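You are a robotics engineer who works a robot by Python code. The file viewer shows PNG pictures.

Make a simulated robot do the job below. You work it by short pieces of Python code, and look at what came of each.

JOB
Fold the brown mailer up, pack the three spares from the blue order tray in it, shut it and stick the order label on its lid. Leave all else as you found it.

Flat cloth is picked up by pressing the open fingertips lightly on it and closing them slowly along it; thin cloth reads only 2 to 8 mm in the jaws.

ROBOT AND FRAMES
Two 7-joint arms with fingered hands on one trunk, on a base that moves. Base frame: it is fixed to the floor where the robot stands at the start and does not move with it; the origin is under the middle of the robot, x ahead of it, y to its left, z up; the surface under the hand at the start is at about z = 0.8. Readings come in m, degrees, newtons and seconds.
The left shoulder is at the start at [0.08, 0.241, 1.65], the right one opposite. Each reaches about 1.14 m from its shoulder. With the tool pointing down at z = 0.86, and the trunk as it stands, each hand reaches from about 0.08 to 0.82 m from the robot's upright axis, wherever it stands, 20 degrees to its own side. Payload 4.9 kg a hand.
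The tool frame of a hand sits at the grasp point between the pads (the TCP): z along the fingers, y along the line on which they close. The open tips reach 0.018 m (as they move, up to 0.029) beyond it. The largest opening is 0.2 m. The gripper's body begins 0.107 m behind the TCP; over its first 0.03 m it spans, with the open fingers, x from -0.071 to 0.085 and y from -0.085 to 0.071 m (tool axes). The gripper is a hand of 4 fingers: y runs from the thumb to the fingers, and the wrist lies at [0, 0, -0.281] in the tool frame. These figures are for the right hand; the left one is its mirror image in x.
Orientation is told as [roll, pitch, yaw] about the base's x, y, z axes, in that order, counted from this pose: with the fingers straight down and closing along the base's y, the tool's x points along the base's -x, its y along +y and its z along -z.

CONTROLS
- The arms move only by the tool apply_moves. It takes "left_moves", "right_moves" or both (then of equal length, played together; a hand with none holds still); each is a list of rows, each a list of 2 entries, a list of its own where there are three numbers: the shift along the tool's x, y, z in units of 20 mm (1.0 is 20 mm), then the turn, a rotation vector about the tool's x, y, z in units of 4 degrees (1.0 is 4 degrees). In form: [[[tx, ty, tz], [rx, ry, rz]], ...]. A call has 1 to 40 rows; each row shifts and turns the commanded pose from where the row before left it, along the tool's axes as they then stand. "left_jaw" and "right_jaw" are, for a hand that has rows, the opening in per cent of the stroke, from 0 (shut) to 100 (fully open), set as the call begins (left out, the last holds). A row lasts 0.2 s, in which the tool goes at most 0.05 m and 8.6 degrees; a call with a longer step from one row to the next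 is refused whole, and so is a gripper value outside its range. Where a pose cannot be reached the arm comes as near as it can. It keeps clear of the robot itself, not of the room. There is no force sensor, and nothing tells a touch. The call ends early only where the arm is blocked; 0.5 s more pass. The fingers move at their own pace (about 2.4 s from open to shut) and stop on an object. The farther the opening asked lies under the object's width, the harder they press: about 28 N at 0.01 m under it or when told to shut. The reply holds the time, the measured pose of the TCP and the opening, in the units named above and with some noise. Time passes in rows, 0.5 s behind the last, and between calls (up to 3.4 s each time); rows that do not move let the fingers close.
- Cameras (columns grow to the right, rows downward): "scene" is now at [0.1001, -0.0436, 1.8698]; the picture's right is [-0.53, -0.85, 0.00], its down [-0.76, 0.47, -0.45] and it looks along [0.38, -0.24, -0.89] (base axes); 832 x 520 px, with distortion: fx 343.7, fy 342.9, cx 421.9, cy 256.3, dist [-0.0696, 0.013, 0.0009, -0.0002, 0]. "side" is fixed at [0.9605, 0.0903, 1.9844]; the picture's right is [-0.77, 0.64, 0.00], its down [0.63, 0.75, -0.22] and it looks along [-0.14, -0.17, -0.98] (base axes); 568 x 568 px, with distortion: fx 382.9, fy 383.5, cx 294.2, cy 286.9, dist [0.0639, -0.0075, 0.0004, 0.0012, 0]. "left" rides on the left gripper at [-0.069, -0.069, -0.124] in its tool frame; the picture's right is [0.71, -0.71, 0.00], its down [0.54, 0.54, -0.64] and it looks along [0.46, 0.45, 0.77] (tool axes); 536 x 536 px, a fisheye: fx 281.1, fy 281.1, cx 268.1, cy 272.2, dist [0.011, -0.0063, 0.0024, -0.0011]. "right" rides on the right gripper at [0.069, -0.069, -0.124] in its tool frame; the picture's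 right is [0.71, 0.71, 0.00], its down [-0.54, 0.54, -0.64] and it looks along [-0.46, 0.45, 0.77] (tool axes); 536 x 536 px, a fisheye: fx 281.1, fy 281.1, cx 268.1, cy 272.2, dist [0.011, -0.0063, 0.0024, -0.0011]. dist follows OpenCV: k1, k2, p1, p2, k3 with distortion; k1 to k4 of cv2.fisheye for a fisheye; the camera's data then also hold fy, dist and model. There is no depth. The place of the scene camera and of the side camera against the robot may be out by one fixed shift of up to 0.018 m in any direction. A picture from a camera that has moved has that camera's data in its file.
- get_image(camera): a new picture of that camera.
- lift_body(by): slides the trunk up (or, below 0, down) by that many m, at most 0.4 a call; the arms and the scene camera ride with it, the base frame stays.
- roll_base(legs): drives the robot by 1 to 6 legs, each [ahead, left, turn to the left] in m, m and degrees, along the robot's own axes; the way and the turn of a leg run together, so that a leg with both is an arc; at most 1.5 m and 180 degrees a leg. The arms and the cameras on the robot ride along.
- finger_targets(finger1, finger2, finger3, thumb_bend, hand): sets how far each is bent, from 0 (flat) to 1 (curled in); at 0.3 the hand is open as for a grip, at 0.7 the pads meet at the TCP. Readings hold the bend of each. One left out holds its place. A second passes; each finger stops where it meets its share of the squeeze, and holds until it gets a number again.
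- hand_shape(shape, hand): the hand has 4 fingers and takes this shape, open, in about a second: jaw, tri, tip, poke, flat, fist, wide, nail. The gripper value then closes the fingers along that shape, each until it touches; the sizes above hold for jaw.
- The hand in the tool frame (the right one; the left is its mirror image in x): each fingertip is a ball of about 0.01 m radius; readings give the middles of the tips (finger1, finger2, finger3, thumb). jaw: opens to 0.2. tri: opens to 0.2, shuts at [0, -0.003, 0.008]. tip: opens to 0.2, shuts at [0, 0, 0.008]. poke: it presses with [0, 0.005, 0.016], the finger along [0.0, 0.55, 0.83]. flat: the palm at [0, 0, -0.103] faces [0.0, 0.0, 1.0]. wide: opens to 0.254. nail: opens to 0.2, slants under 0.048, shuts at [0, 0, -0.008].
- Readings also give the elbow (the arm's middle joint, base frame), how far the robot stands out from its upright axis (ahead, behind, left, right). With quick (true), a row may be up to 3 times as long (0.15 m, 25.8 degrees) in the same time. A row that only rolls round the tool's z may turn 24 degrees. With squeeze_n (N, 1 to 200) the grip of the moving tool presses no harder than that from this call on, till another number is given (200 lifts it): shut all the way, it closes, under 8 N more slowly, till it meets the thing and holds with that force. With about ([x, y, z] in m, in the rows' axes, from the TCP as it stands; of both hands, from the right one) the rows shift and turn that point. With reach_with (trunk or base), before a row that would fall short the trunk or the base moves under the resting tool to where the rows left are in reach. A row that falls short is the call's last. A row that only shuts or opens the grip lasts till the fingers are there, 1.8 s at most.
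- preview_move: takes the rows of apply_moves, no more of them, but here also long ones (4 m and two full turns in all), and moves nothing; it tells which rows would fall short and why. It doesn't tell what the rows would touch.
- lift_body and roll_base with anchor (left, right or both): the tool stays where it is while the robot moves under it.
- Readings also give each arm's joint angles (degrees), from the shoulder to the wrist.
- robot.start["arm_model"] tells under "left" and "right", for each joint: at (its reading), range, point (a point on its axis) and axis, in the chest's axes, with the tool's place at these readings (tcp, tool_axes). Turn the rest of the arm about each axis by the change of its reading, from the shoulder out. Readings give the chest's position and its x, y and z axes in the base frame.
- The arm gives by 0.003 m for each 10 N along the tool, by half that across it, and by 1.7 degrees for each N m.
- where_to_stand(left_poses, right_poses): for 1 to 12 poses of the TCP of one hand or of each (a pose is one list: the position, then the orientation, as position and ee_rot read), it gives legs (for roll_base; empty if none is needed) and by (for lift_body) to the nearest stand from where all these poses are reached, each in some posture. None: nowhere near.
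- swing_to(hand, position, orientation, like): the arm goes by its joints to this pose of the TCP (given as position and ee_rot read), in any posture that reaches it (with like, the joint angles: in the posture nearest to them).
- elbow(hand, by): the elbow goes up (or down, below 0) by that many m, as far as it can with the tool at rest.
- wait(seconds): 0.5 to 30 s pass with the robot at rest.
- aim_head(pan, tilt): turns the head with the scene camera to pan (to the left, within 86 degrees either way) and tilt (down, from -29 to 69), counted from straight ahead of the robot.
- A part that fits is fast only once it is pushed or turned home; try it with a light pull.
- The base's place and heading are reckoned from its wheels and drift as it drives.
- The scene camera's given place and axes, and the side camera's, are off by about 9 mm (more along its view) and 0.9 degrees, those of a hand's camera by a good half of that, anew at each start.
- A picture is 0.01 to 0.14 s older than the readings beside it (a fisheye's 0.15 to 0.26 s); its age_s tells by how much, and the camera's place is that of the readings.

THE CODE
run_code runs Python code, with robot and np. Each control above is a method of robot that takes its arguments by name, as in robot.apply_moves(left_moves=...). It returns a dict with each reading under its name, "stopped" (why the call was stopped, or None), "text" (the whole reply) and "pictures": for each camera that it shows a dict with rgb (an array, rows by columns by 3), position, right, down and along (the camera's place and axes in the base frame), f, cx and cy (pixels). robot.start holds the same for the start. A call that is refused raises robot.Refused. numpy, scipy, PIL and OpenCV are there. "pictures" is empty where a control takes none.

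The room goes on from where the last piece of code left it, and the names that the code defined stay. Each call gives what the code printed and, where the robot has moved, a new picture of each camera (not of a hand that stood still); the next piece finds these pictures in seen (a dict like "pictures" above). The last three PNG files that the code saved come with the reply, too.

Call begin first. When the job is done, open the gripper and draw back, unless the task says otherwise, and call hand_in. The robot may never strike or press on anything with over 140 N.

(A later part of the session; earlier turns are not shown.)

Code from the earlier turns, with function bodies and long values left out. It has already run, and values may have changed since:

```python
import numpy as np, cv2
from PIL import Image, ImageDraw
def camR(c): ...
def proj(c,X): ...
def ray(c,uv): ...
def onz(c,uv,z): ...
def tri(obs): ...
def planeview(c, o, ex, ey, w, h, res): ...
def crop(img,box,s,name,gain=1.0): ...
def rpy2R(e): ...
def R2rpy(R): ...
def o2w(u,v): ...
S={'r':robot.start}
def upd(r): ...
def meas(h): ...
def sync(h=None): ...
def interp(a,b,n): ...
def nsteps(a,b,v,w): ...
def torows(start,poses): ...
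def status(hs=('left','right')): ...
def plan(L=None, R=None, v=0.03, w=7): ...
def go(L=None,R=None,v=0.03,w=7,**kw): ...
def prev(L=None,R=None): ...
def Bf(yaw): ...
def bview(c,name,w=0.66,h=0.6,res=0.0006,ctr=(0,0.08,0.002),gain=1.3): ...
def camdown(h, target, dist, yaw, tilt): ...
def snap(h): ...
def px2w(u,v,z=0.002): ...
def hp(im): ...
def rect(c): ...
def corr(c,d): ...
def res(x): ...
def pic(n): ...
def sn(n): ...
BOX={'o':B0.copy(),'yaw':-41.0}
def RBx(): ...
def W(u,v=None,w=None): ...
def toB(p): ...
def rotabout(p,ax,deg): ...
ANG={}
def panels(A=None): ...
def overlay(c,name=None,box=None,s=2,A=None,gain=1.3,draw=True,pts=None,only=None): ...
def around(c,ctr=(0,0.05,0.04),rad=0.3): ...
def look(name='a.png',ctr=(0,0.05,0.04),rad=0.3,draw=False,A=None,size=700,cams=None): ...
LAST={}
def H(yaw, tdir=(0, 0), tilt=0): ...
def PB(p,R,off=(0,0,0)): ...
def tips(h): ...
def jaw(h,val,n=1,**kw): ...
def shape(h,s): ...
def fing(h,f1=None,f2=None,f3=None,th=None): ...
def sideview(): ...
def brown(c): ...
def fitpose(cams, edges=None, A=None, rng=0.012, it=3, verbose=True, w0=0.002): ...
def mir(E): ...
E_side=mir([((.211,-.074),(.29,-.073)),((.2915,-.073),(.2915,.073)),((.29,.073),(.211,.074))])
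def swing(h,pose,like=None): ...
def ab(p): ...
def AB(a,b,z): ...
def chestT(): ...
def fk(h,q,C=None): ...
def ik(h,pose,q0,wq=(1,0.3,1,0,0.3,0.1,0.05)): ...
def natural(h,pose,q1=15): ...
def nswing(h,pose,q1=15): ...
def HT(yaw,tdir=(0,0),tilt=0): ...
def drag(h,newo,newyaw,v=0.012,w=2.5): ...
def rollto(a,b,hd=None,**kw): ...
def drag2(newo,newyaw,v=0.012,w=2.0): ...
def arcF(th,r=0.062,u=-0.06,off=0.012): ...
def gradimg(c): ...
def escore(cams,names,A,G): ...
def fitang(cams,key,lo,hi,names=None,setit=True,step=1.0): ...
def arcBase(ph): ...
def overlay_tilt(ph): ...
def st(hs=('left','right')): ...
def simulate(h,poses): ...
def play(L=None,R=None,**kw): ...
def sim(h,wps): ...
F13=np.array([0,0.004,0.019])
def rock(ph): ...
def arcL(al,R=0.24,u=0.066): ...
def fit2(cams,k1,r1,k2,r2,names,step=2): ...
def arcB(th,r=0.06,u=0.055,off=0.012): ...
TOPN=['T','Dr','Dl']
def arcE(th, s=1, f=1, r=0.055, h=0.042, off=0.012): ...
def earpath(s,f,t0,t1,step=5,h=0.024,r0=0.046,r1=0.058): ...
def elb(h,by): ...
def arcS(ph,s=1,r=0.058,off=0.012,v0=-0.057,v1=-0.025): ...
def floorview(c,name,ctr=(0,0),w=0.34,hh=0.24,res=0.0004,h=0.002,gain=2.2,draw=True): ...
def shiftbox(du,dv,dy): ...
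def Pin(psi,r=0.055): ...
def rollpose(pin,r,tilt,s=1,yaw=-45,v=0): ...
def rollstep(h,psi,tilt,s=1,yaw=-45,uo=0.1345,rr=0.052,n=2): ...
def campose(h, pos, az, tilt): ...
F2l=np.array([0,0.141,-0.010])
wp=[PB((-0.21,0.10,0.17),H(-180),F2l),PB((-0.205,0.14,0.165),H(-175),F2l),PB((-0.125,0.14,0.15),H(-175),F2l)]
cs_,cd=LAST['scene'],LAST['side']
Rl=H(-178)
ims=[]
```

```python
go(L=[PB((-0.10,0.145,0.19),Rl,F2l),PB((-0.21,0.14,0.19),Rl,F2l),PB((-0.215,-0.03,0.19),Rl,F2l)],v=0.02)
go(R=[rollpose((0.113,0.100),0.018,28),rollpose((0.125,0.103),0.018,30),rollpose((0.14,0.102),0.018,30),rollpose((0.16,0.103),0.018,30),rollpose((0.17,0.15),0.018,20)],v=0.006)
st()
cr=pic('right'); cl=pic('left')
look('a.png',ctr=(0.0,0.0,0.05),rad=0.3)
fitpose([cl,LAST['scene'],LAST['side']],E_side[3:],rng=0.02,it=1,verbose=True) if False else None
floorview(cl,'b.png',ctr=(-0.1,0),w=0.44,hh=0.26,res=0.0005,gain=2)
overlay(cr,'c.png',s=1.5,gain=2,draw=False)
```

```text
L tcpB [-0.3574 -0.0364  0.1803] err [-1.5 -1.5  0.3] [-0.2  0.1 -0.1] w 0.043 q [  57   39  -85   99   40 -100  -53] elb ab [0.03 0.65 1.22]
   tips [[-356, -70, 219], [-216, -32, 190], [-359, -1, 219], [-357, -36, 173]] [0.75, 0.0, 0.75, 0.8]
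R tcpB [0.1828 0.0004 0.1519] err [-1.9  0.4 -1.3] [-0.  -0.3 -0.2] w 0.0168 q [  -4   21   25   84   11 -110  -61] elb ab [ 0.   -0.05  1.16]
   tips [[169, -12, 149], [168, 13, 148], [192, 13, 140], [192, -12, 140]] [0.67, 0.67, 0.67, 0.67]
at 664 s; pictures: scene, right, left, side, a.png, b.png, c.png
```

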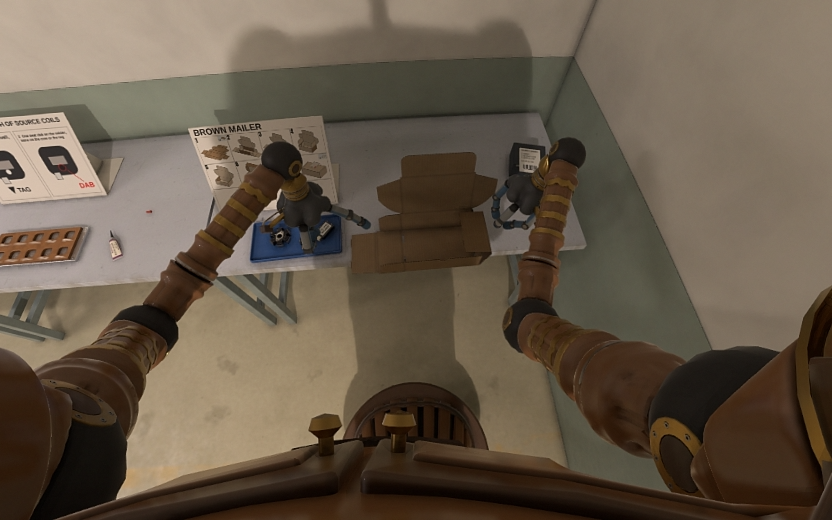

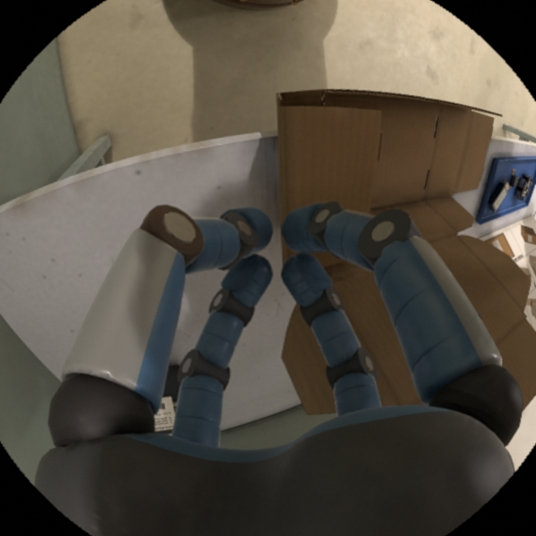

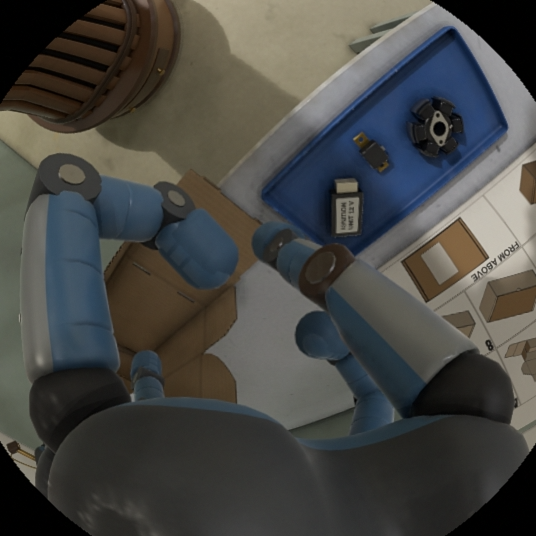

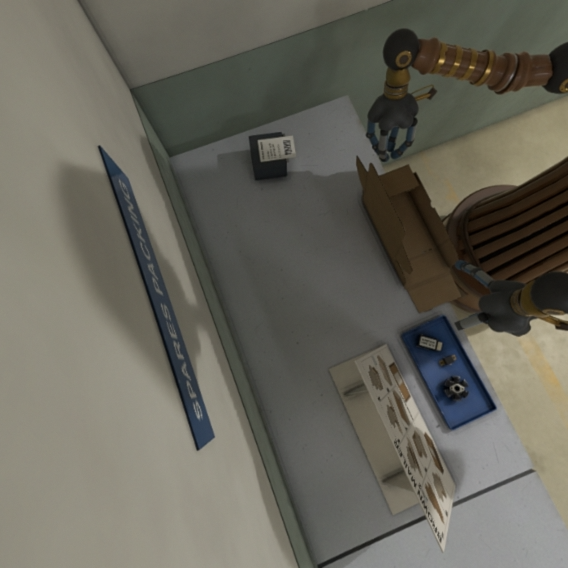

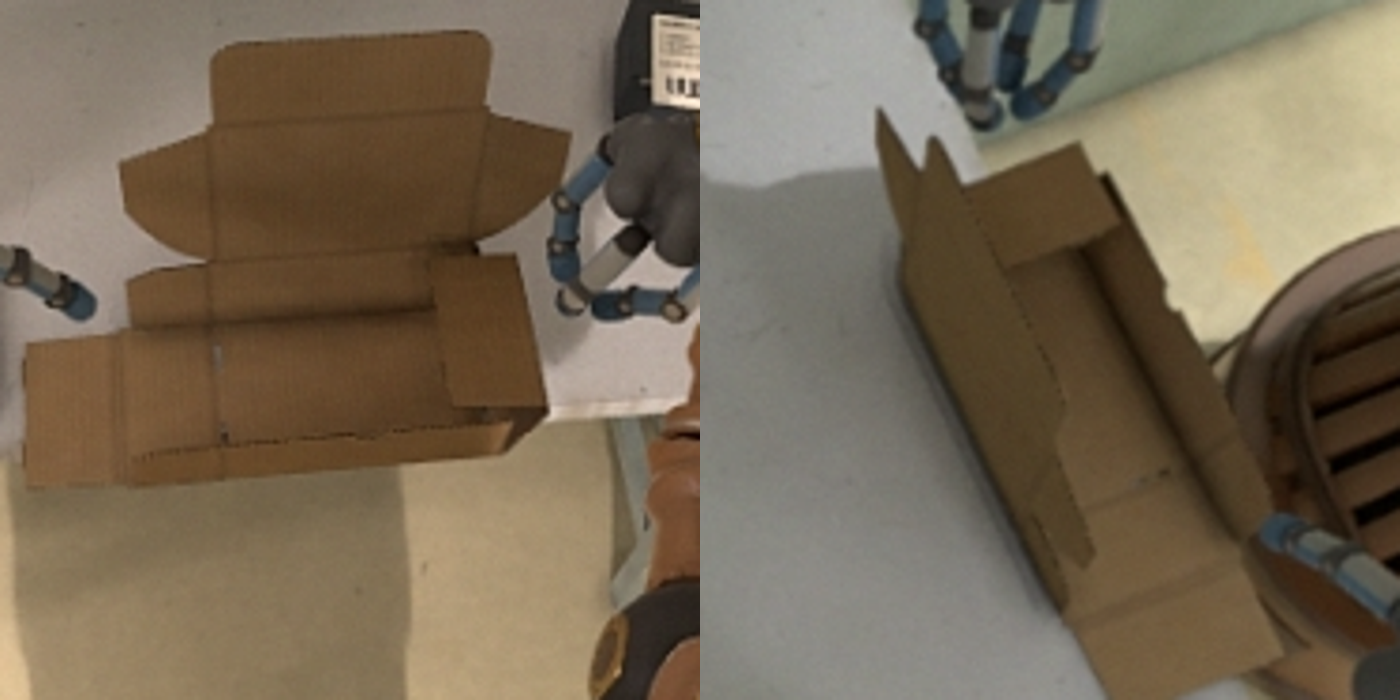

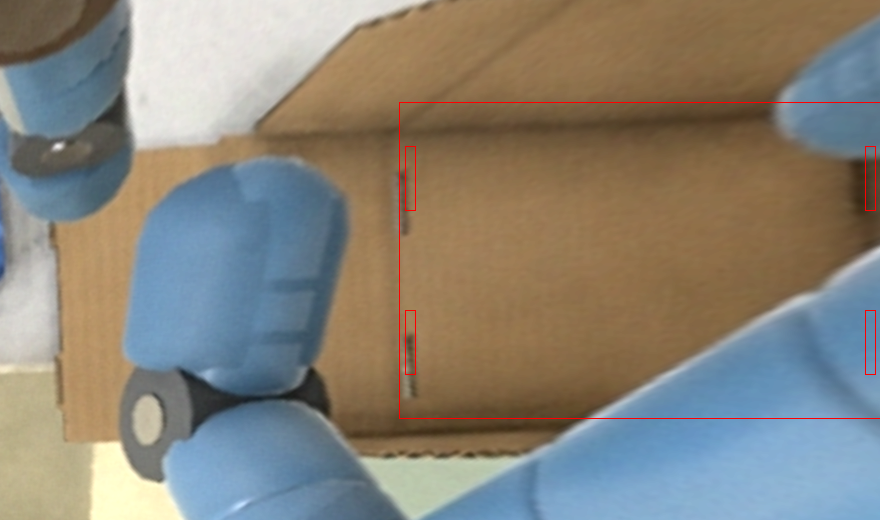

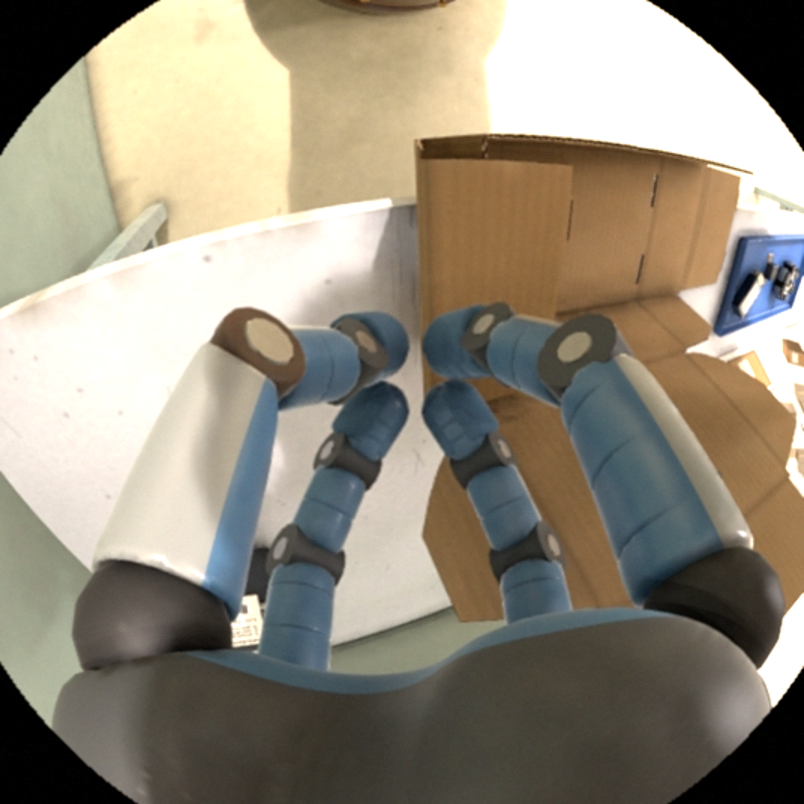

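```python
def fitbox(cams,names,steps=((0.003,1.0),(0.0015,0.5),(0.0007,0.25)),keys=()):
    G=[gradimg(c) for c in cams]
    def sc(): return escore(cams,names,{},G)
    best=sc(); o0=BOX['o'].copy(); y0=BOX['yaw']
    for d,a in steps:
        imp=True
        while imp:
            imp=False
            for mv in [(d,0,0),(-d,0,0),(0,d,0),(0,-d,0),(0,0,a),(0,0,-a)]:
                k=dict(BOX); BOX['o']=W(mv[0],mv[1],0); BOX['yaw']+=mv[2]; s=sc()
                if s>best: best=s; imp=True
                else: BOX.update(k)
            for key in keys:
                for sg in (1,-1):
                    k=ANG.get(key,0); ANG[key]=k+sg*a*1.5; s=sc()
                    if s>best: best=s; imp=True
                    else: ANG[key]=k
    print('score',round(best,1),'moved',np.round(RBx().T@(BOX['o']-o0)*1000,1),round(BOX['yaw']-y0,2),'ab',np.round(ab(BOX['o']),4),round(BOX['yaw'],2),{k:round(ANG[k],1) for k in keys})
shiftbox(-0.002,-0.0075,2.3); ANG.update(B=80,F=85,Sr=67,Ir=112,L=0)
cams=[cl,cr,LAST['scene'],LAST['side']]
fitbox([cl,cr],['slotl1','slotl-1','Sl','Il','F'],steps=((0.0015,0.5),(0.0007,0.25)),keys=['F'])
fitang(cams[2:3],'B',76,92,TOPN,step=0.5)
G=[gradimg(c) for c in cams[1:]]
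best=sorted([(round(escore(cams[1:],['Sr','Ir'],{'Sr':a,'Ir':b},G),1),a,b) for a in range(56,80,2) for b in range(100,135,2)])[-4:]; print(best); ANG['Sr'],ANG['Ir']=best[-1][1:]
look('a.png',ctr=(0.0,0.0,0.05),rad=0.3,draw=True,cams=LAST.copy())
Image.fromarray(np.hstack([overlay(cl,s=1.4),overlay(cr,s=1.4)])).save('b.png')
```

```text
{'o': array([ 0.39097855, -0.05389988,  0.8       ]), 'yaw': np.float64(-17.9021185528686)} [0.38861949 0.06887902 0.8       ]
score 393.8 moved [1.5 1.5 0. ] 0.25 ab [0.3901 0.0674 0.8   ] -17.65 {'F': 85.4}
B [(80.5, 190.7)] med 64.7
[(np.float64(324.1), 68, 104), (np.float64(326.8), 68, 110), (np.float64(333.5), 68, 106), (np.float64(337.6), 68, 108)]
at 664 s; pictures: a.png, b.png
```

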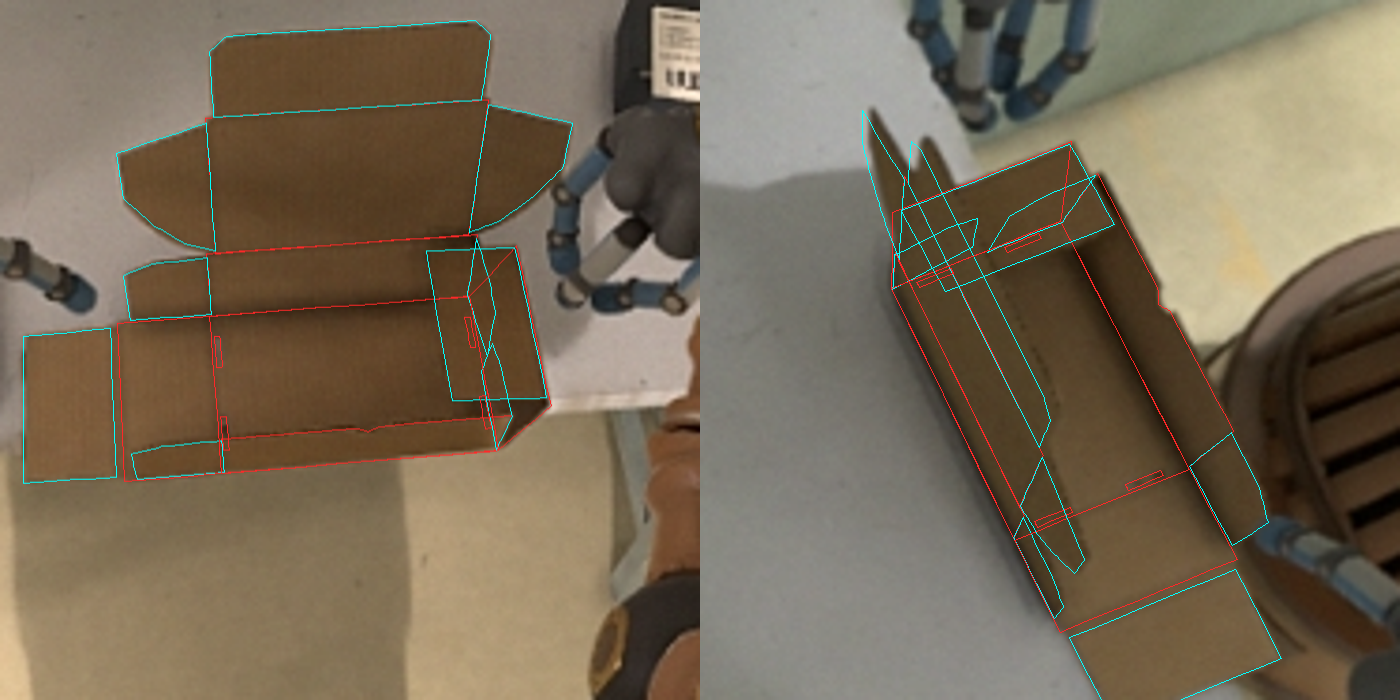

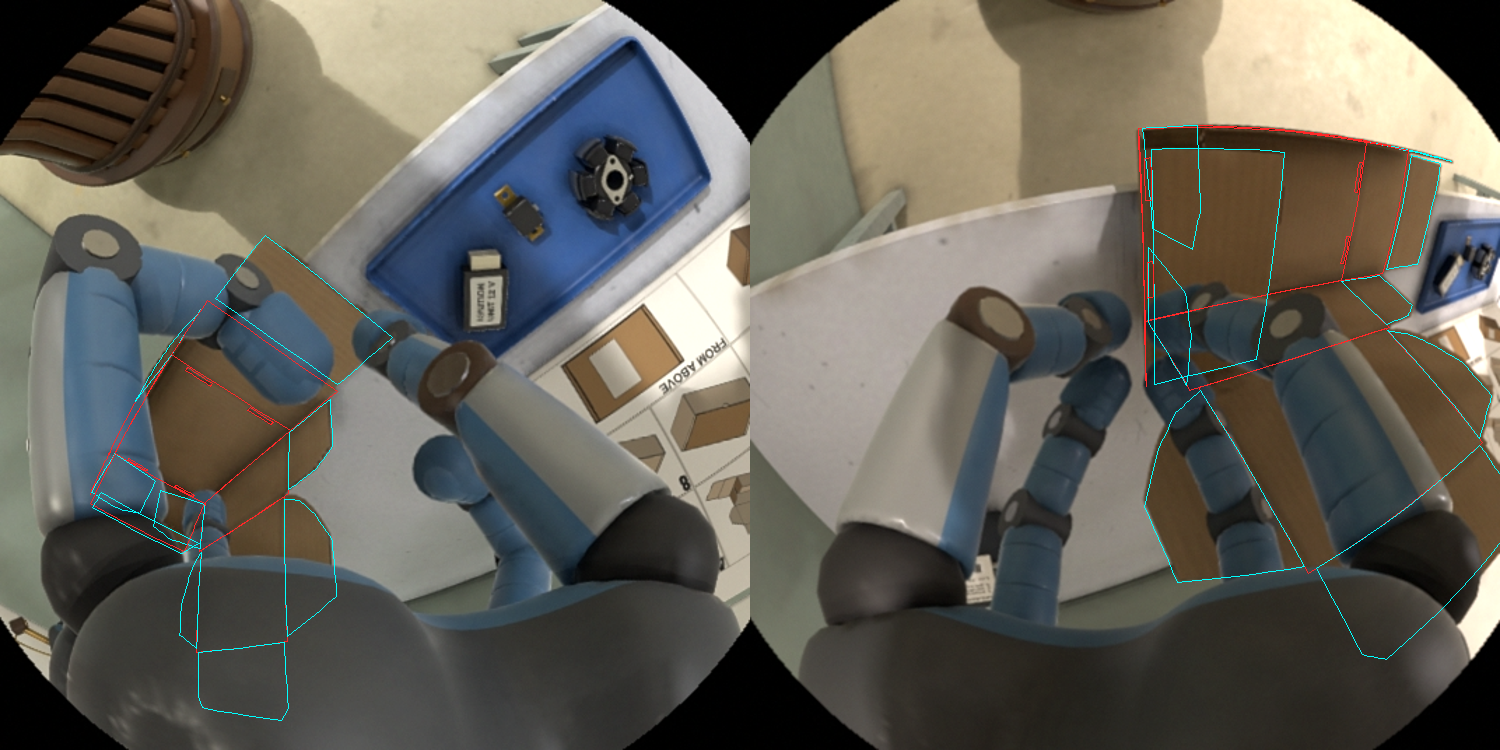

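```python
Rv=H(-90)
wp=[PB((0.10,-0.005,0.16),H(-70),F13),PB((-0.008,0.008,0.14),Rv,F13)]
sim('right',wp+[PB((-0.008,0.008,0.006),Rv,F13)])
go(R=wp,v=0.025); shape('right','flat'); upd(robot.wait(seconds=2.5)); print(S['r']['right_fingertips'])
go(R=[PB((-0.008,0.008,0.035),Rv,F13)],v=0.02); st()
cr=pic('right'); floorview(cr,'b.png',gain=2.5); overlay(cr,'c.png',s=1.5,gain=2.5,only=['Sr','Ir','eBr','eFr','base','F','B'])
```

```text
[  -9   19   24   90    6 -109  -49] elb [-0.01 -0.03  1.15] wr [ 0.38 -0.15  1.24] 0.0
[ -18   18   19   94   -6 -111  -25] elb [-0.02 -0.    1.15] wr [ 0.38 -0.03  1.26] 0.0
[ -25   19   20   91   -7 -108   -5] elb [-0.02  0.02  1.16] wr [0.39 0.04 1.25] 0.0
[ -28   19   20   85   -7 -103    5] elb [-0.02  0.03  1.16] wr [0.39 0.08 1.21] 0.0
[-28  19  20  76  -6 -94   6] elb [-0.02  0.03  1.16] wr [0.39 0.08 1.14] 0.0
[-27  19  20  71  -6 -89   6] elb [-0.02  0.03  1.16] wr [0.39 0.08 1.11] 0.0
[[0.0323, 0.0049, 0.0171], [-0.0013, 0.0349, 0.0196], [-0.032, 0.0038, 0.0191], [0.0002, 0.0267, -0.0086]]
L tcpB [-0.3584 -0.0144  0.18  ] err [-2.1 -1.3  0. ] [-0.2  0.1 -0.1] w 0.043 q [  57   39  -85   99   40 -100  -53] elb ab [0.03 0.65 1.22]
   tips [[-359, -48, 219], [-217, -16, 190], [-358, 21, 219], [-358, -14, 172]] [0.75, 0.0, 0.75, 0.8]
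R tcpB [-0.0094  0.0036  0.0504] err [-1.4 -0.4 -3.6] [-0.3 -0.3  0.1] w 0.1951 q [-26  19  18  75  -6 -93   6] elb ab [-0.02  0.03  1.15]
   tips [[-42, 8, 33], [-8, 38, 31], [23, 7, 31], [-10, 30, 59]] [0.57, 0.56, 0.57, 0.75]
at 672 s; pictures: scene, right, side, b.png, c.png
```

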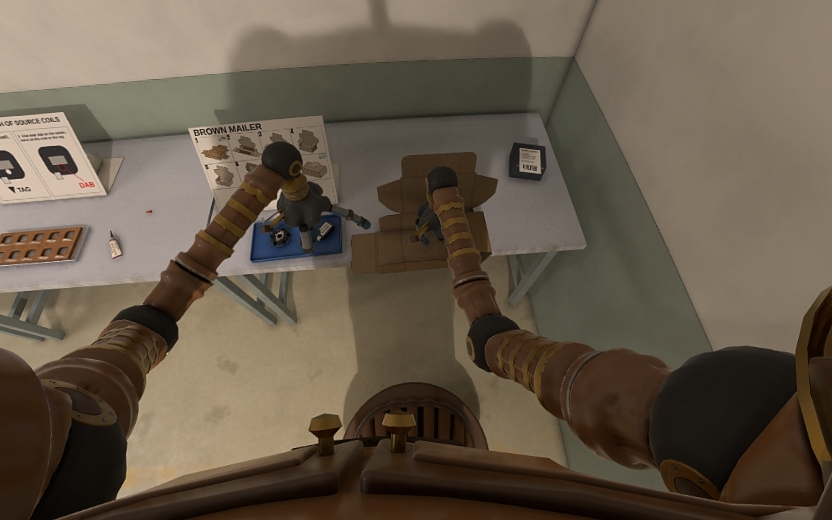

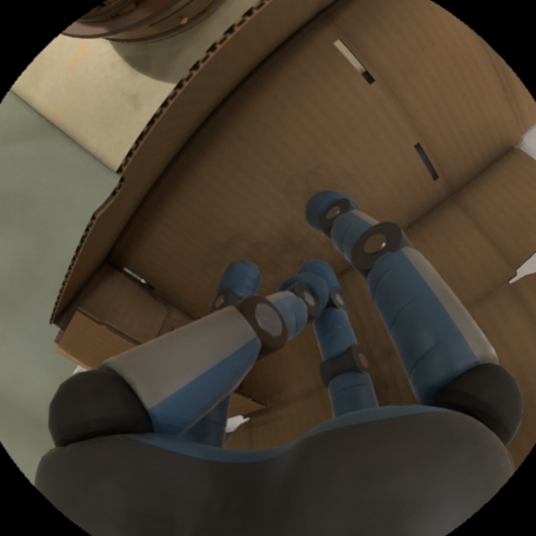

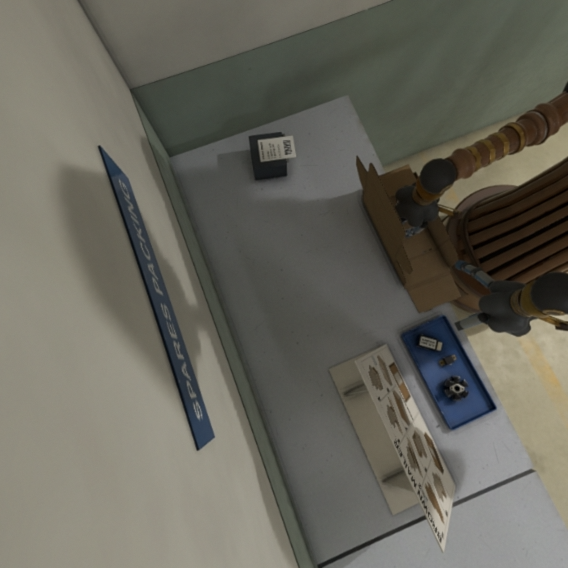

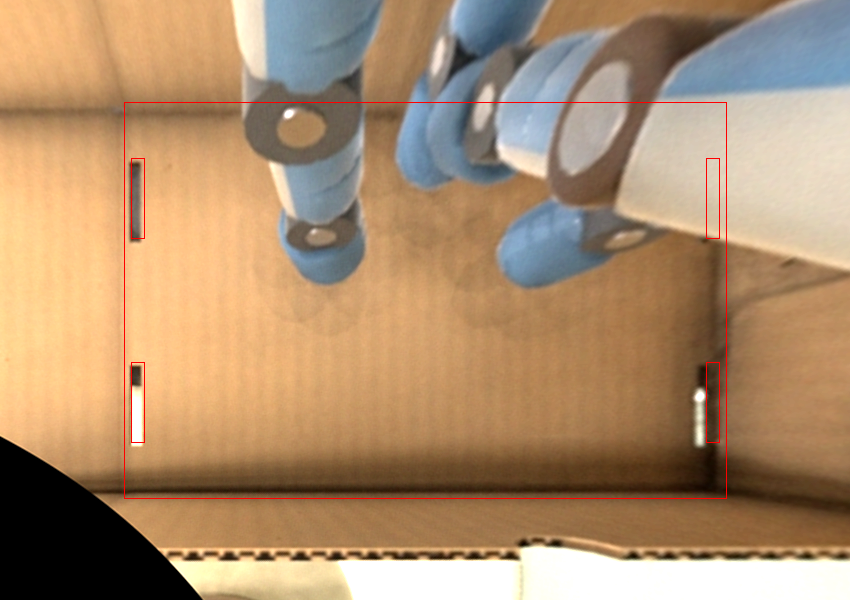

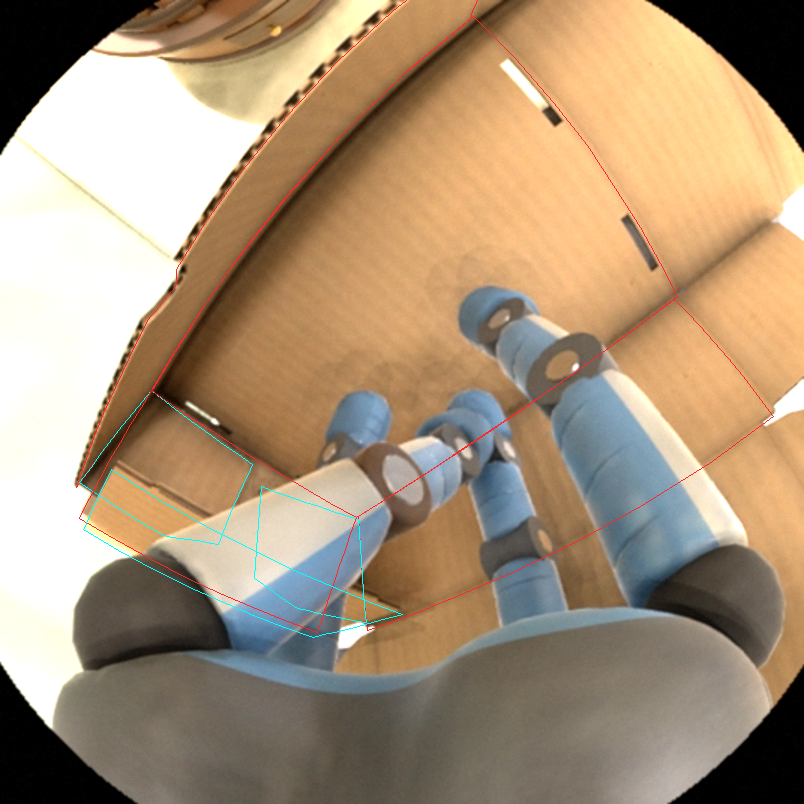

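```python
sync(); shiftbox(-0.0025,-0.0012,0)
src=open('b.py').read().replace("(s*.1125,t*.025),(s*.1175,t*.025),(s*.1175,t*.057),(s*.1125,t*.057)","(s*.111,t*.025),(s*.115,t*.025),(s*.115,t*.057),(s*.111,t*.057)")
exec(src[src.index('def panels'):src.index('def overlay')])
Rv=H(-90); Rl=H(-178)
go(R=[PB((-0.008,0.005,0.02),Rv,F13)],v=0.01); go(R=[PB((-0.008,0.005,0.006),Rv,F13)],v=0.005); st(['right'])
go(L=[PB((-0.21,0.09,0.17),Rl,F2l),PB((-0.205,0.14,0.17),Rl,F2l),PB((-0.12,0.14,0.15),Rl,F2l)],v=0.025)
ims=[]
for vv in (0.125,0.105,0.09):
    go(L=[PB((-0.115,vv,0.15),Rl,F2l)],v=0.006)
    cr=pic('right'); sc_=pic('scene'); fitang([sc_],'B',76,100,TOPN,step=0.5); fitang([cr],'B',74,95,['B','eBl'],step=0.5)
    ims.append(overlay(cr,None,box=(330,100,536,340),s=2.5,gain=2.2,A={'B':80},only=['B','eBl']))
Image.fromarray(np.hstack(ims)).save('c.png'); st()
look('a.png',ctr=(0.0,0.0,0.08),rad=0.3,draw=True)
```

```text
{'o': array([ 0.39155943, -0.05304217,  0.8       ]), 'yaw': np.float64(-17.6521185528686)} [0.38890863 0.06987375 0.8       ]
R tcpB [-0.0081  0.0021  0.0332] err [-0.1  1.1  8.2] [ 0.7 -0.2 -0. ] w 0.1951 q [-26  18  18  72  -6 -89   7] elb ab [-0.03  0.02  1.16]
   tips [[-39, 7, 14], [-7, 36, 15], [24, 6, 15], [-8, 29, 42]] [0.58, 0.56, 0.57, 0.76]
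B [(81.0, 199.1), (95.0, 51.0)] med 53.0
B [(87.0, 31.7), (76.5, 30.3), (95.0, 25.2)] med 26.7
B [(87.0, 190.6), (98.0, 57.5)] med 54.4
B [(88.0, 32.3), (84.5, 32.1), (91.5, 31.8)] med 27.2
B [(90.5, 187.6)] med 45.4
B [(84.5, 26.7), (95.0, 24.3), (76.0, 19.4)] med 22.3
L tcpB [-0.256   0.085   0.1407] err [-0.1 -0.1  0.7] [ 0.  -0.3 -0.1] w 0.043 q [ 31  45 -74  74  43 -89 -49] elb ab [0.13 0.56 1.26]
   tips [[-255, 52, 179], [-116, 90, 151], [-258, 120, 180], [-256, 85, 133]] [0.75, 0.0, 0.75, 0.8]
R tcpB [-0.0082  0.0016  0.0327] err [-0.2  0.6  7.7] [ 1.1 -0.5  0.2] w 0.0 q [-28  18  20  73  -7 -89   7] elb ab [-0.03  0.03  1.15]
   tips [[-32, 7, 16], [-6, 36, 14], [24, 6, 14], [-8, 25, 41]] [0.59, 0.56, 0.57, 0.76]
at 680 s; pictures: scene, right, left, side, c.png, a.png
```

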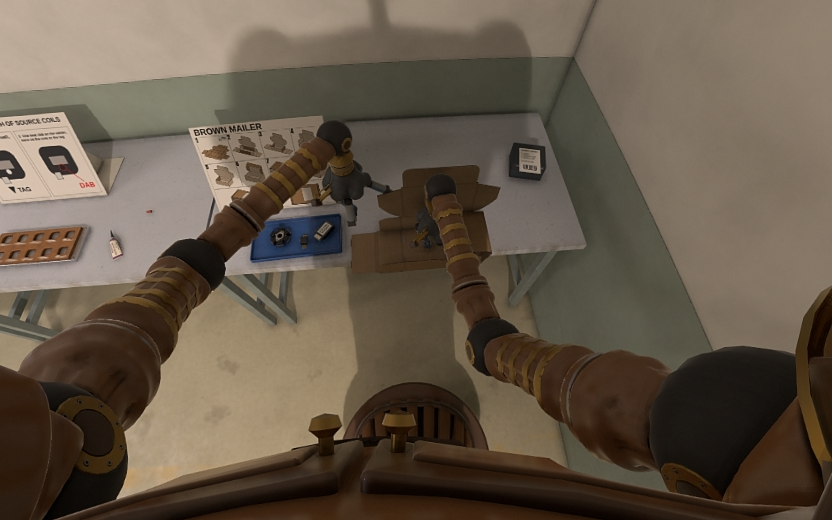

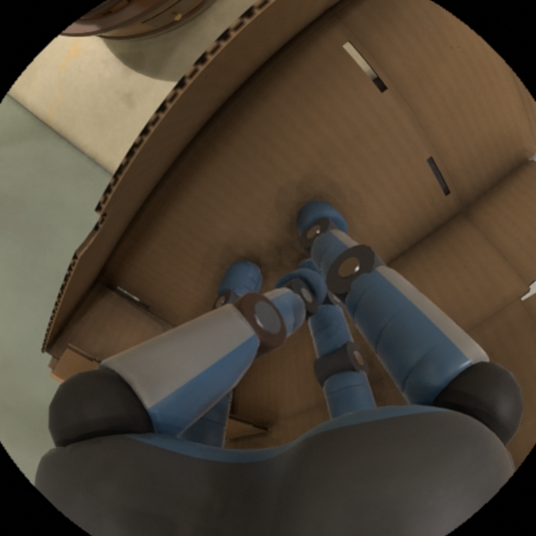

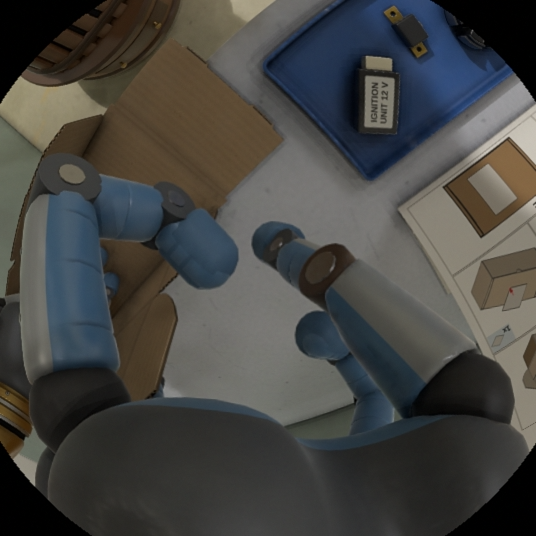

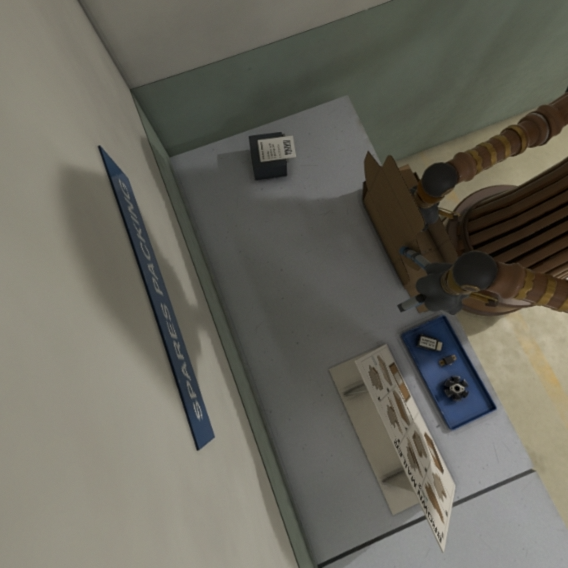

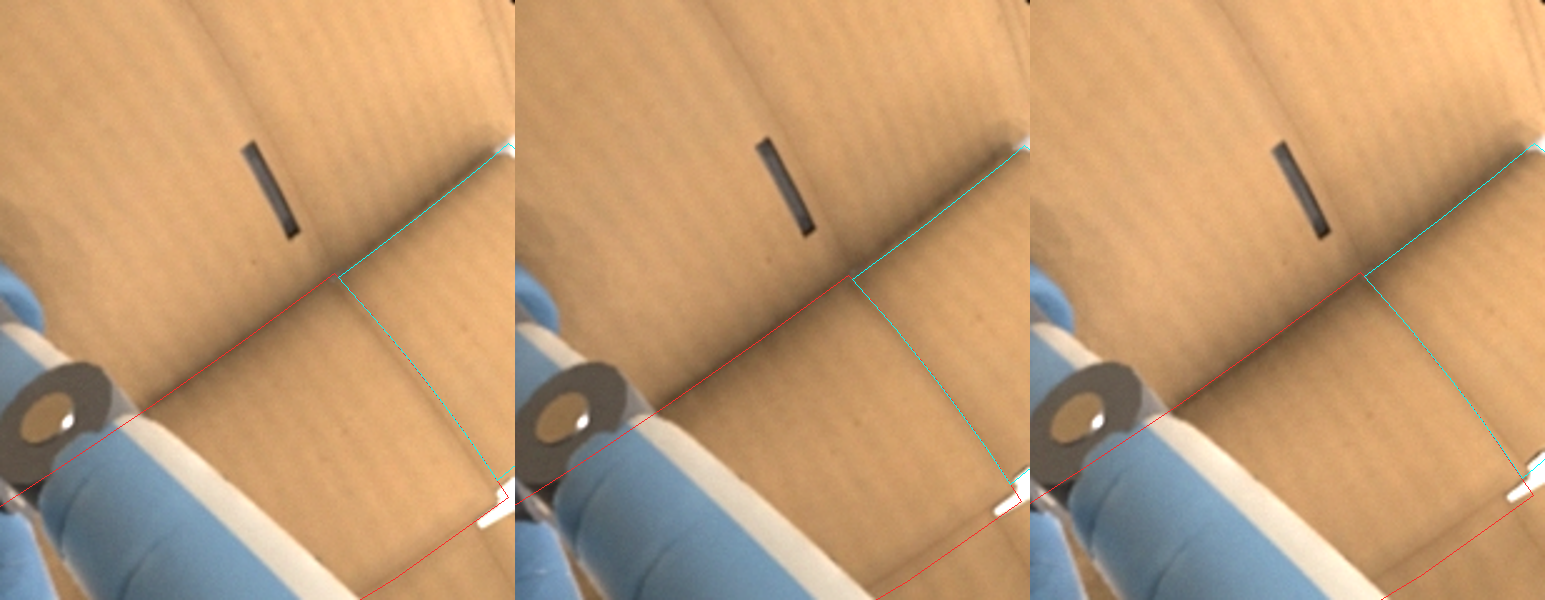

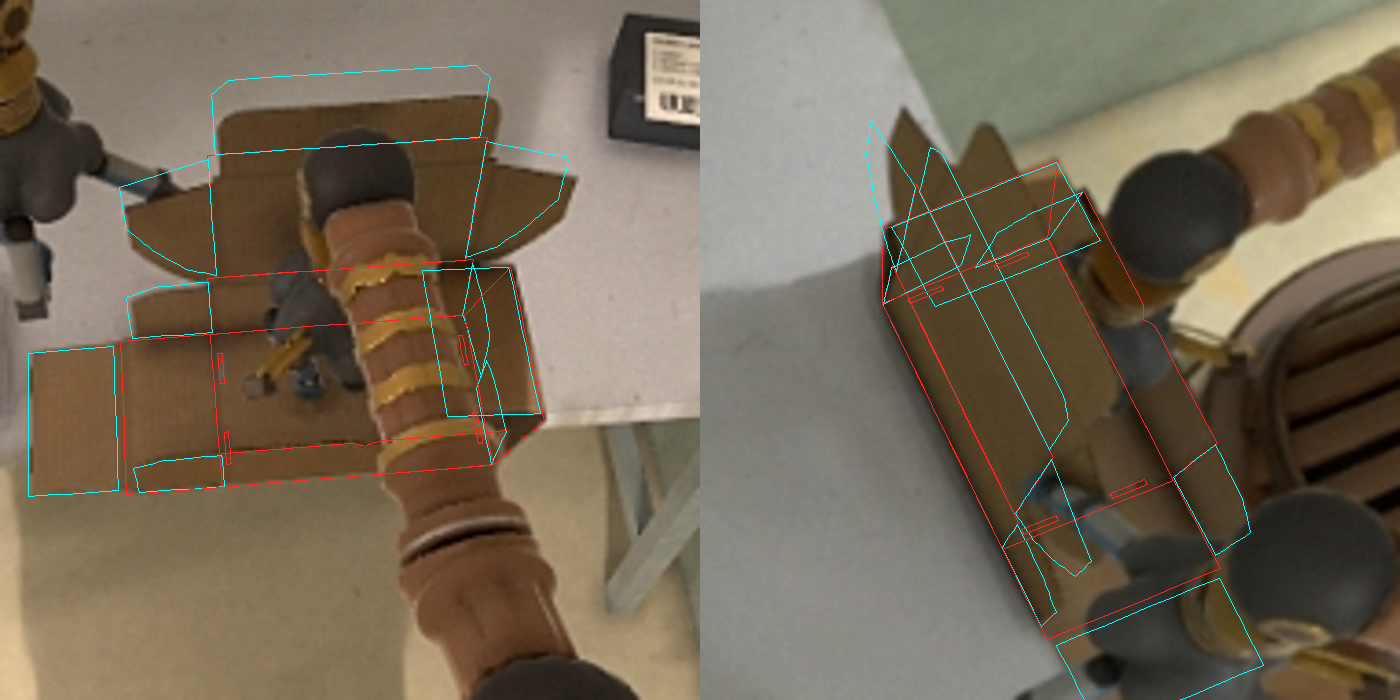

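```python
go(L=[PB((-0.115,0.135,0.15),Rl,F2l),PB((-0.16,0.135,0.10),Rl,F2l)],v=0.012)
Rel=H(-178,(-1,0),12)
def ear2(s,f,t,h): return arcE(t,s,f,r=0.046+0.012*np.clip((t-80)/50,0,1),h=h)+np.array([0,f*0.002,0])
go(L=[PB((-0.165,0.122,0.05),Rel,F2l),PB(ear2(-1,1,-14,0.032),Rel,F2l)],v=0.015); st(['left'])
cl=pic('left'); overlay(cl,'b.png',s=1.4,draw=False)
look('a.png',ctr=(-0.2,0.08,0.05),rad=0.25)
```

```text
L tcpB [-0.2997  0.1028  0.0519] err [0.4 1.9 0.4] [ 0.3 -0.1 -0.1] w 0.043 q [ 22  46 -77  54  37 -82 -50] elb ab [0.15 0.51 1.27]
   tips [[-291, 69, 89], [-160, 108, 33], [-293, 137, 91], [-301, 103, 44]] [0.75, 0.0, 0.75, 0.8]
at 685 s; pictures: scene, left, side, b.png, a.png
```

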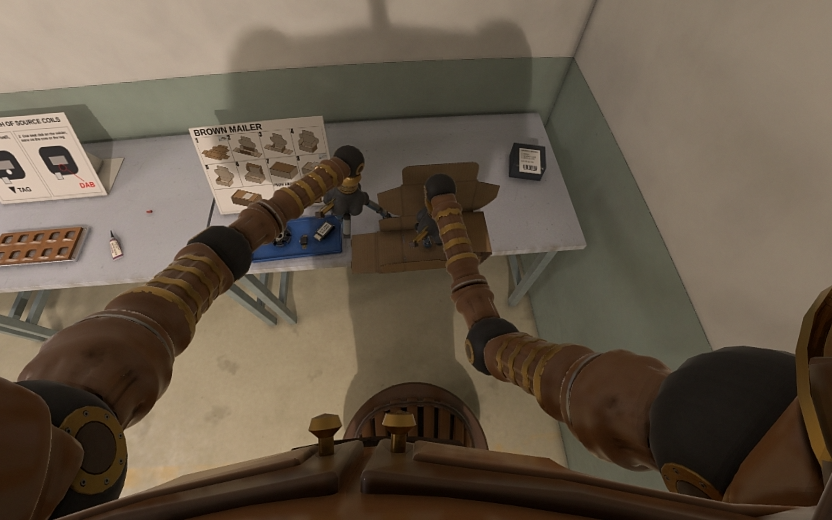

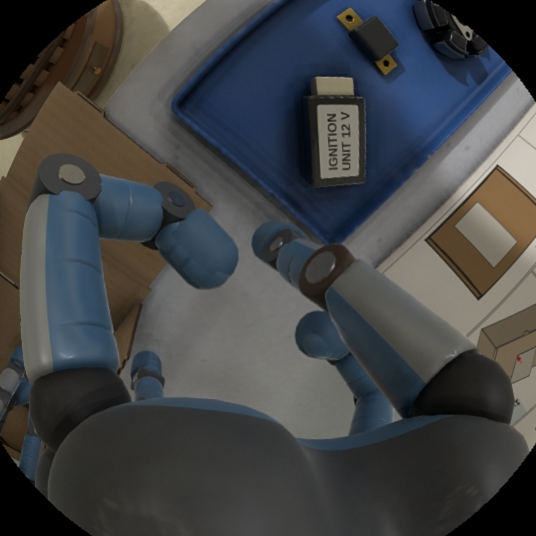

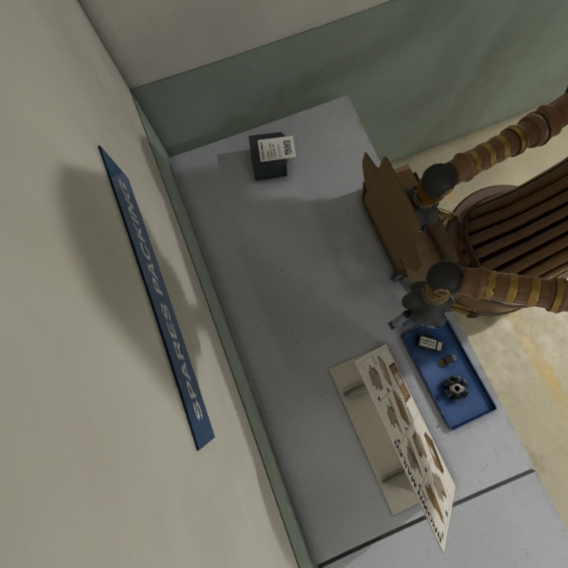

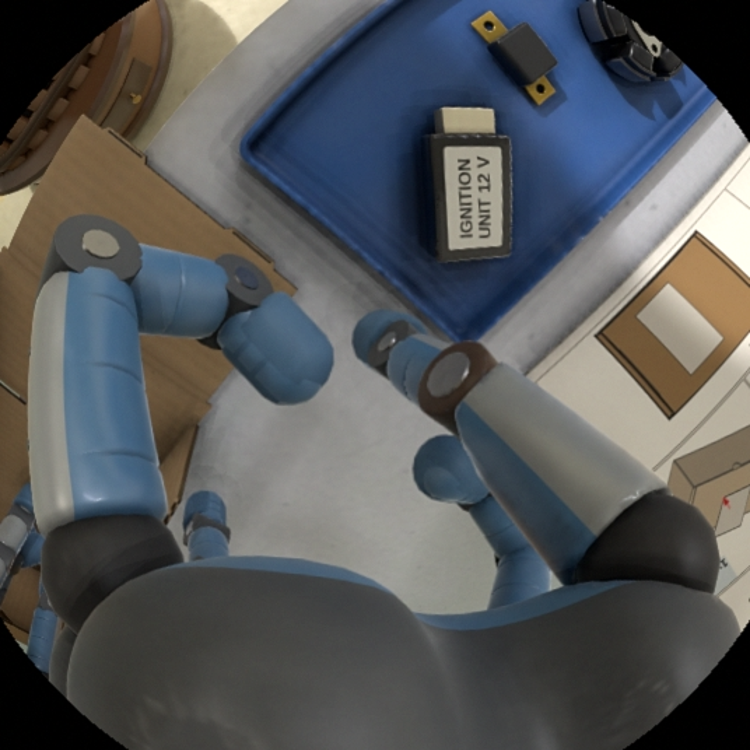

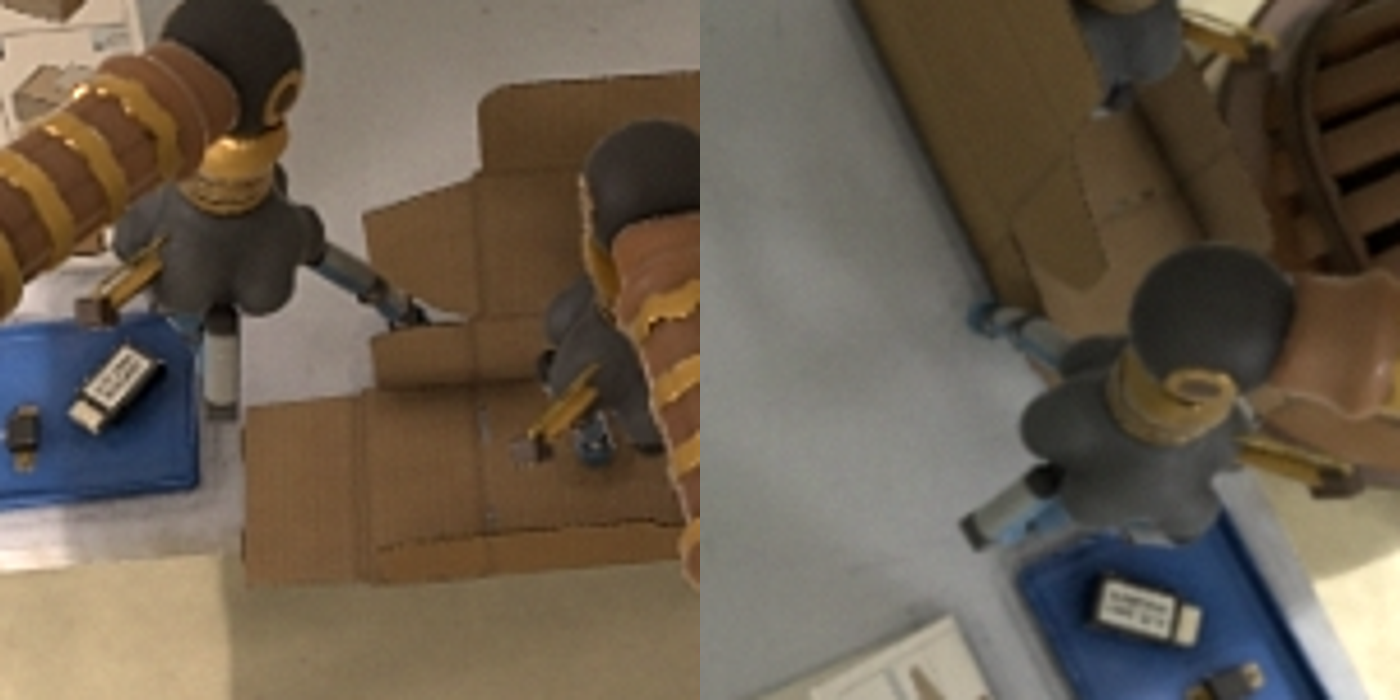

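```python
c_tray3=cl
fitang([pic('scene')],'B',76,100,TOPN,step=0.5)
def earfold(h,s,f,R,off,tmax=131):
    ts=np.linspace(-10,tmax,32); hs=np.interp(ts,[-10,70,tmax],[0.032,0.030,0.0195])
    ps=[PB(ear2(s,f,t,z),R,off) for t,z in zip(ts,hs)]
    play(**{h[0].upper():ps}); st([h]); c1=pic('right' if h=='left' else 'left')
    ts=np.linspace(tmax-6,66,8)
    play(**{h[0].upper():[PB(ear2(s,f,t,0.019),R,off) for t in ts]}); return c1
c1=earfold('left',-1,1,Rel,F2l)
cr=pic('right'); fitang([pic('scene')],'B',76,100,TOPN,step=0.5); fitang([c1],'eBl',100,140); im1=overlay(c1,s=1.4,only=['eBl','B','base']); fitang([cr],'eBl',70,110)
Image.fromarray(np.hstack([im1,overlay(cr,s=1.4,only=['eBl','B','base'])])).save('b.png')
look('a.png',ctr=(-0.1,0.03,0.05),rad=0.25,draw=True)
```

```text
B [(88.0, 185.8), (99.0, 64.8)] med 54.3
L tcpB [-0.2275  0.0264  0.0394] err [ 2.  -0.   0.4] [ 0.2  0.  -0.2] w 0.043 q [ 23  41 -81  66  33 -86 -40] elb ab [0.12 0.51 1.24]
   tips [[-219, -7, 77], [-88, 27, 20], [-221, 61, 78], [-229, 26, 32]] [0.75, 0.04, 0.75, 0.8]
B [(80.0, 208.6), (94.5, 50.1), (99.0, 43.8)] med 50.1
eBl [(135.0, 31.2), (107.0, 21.3)] med 12.6
eBl [(92.0, 50.1), (106.0, 36.4)] med 27.2
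at 694 s; pictures: scene, left, side, b.png, a.png
```

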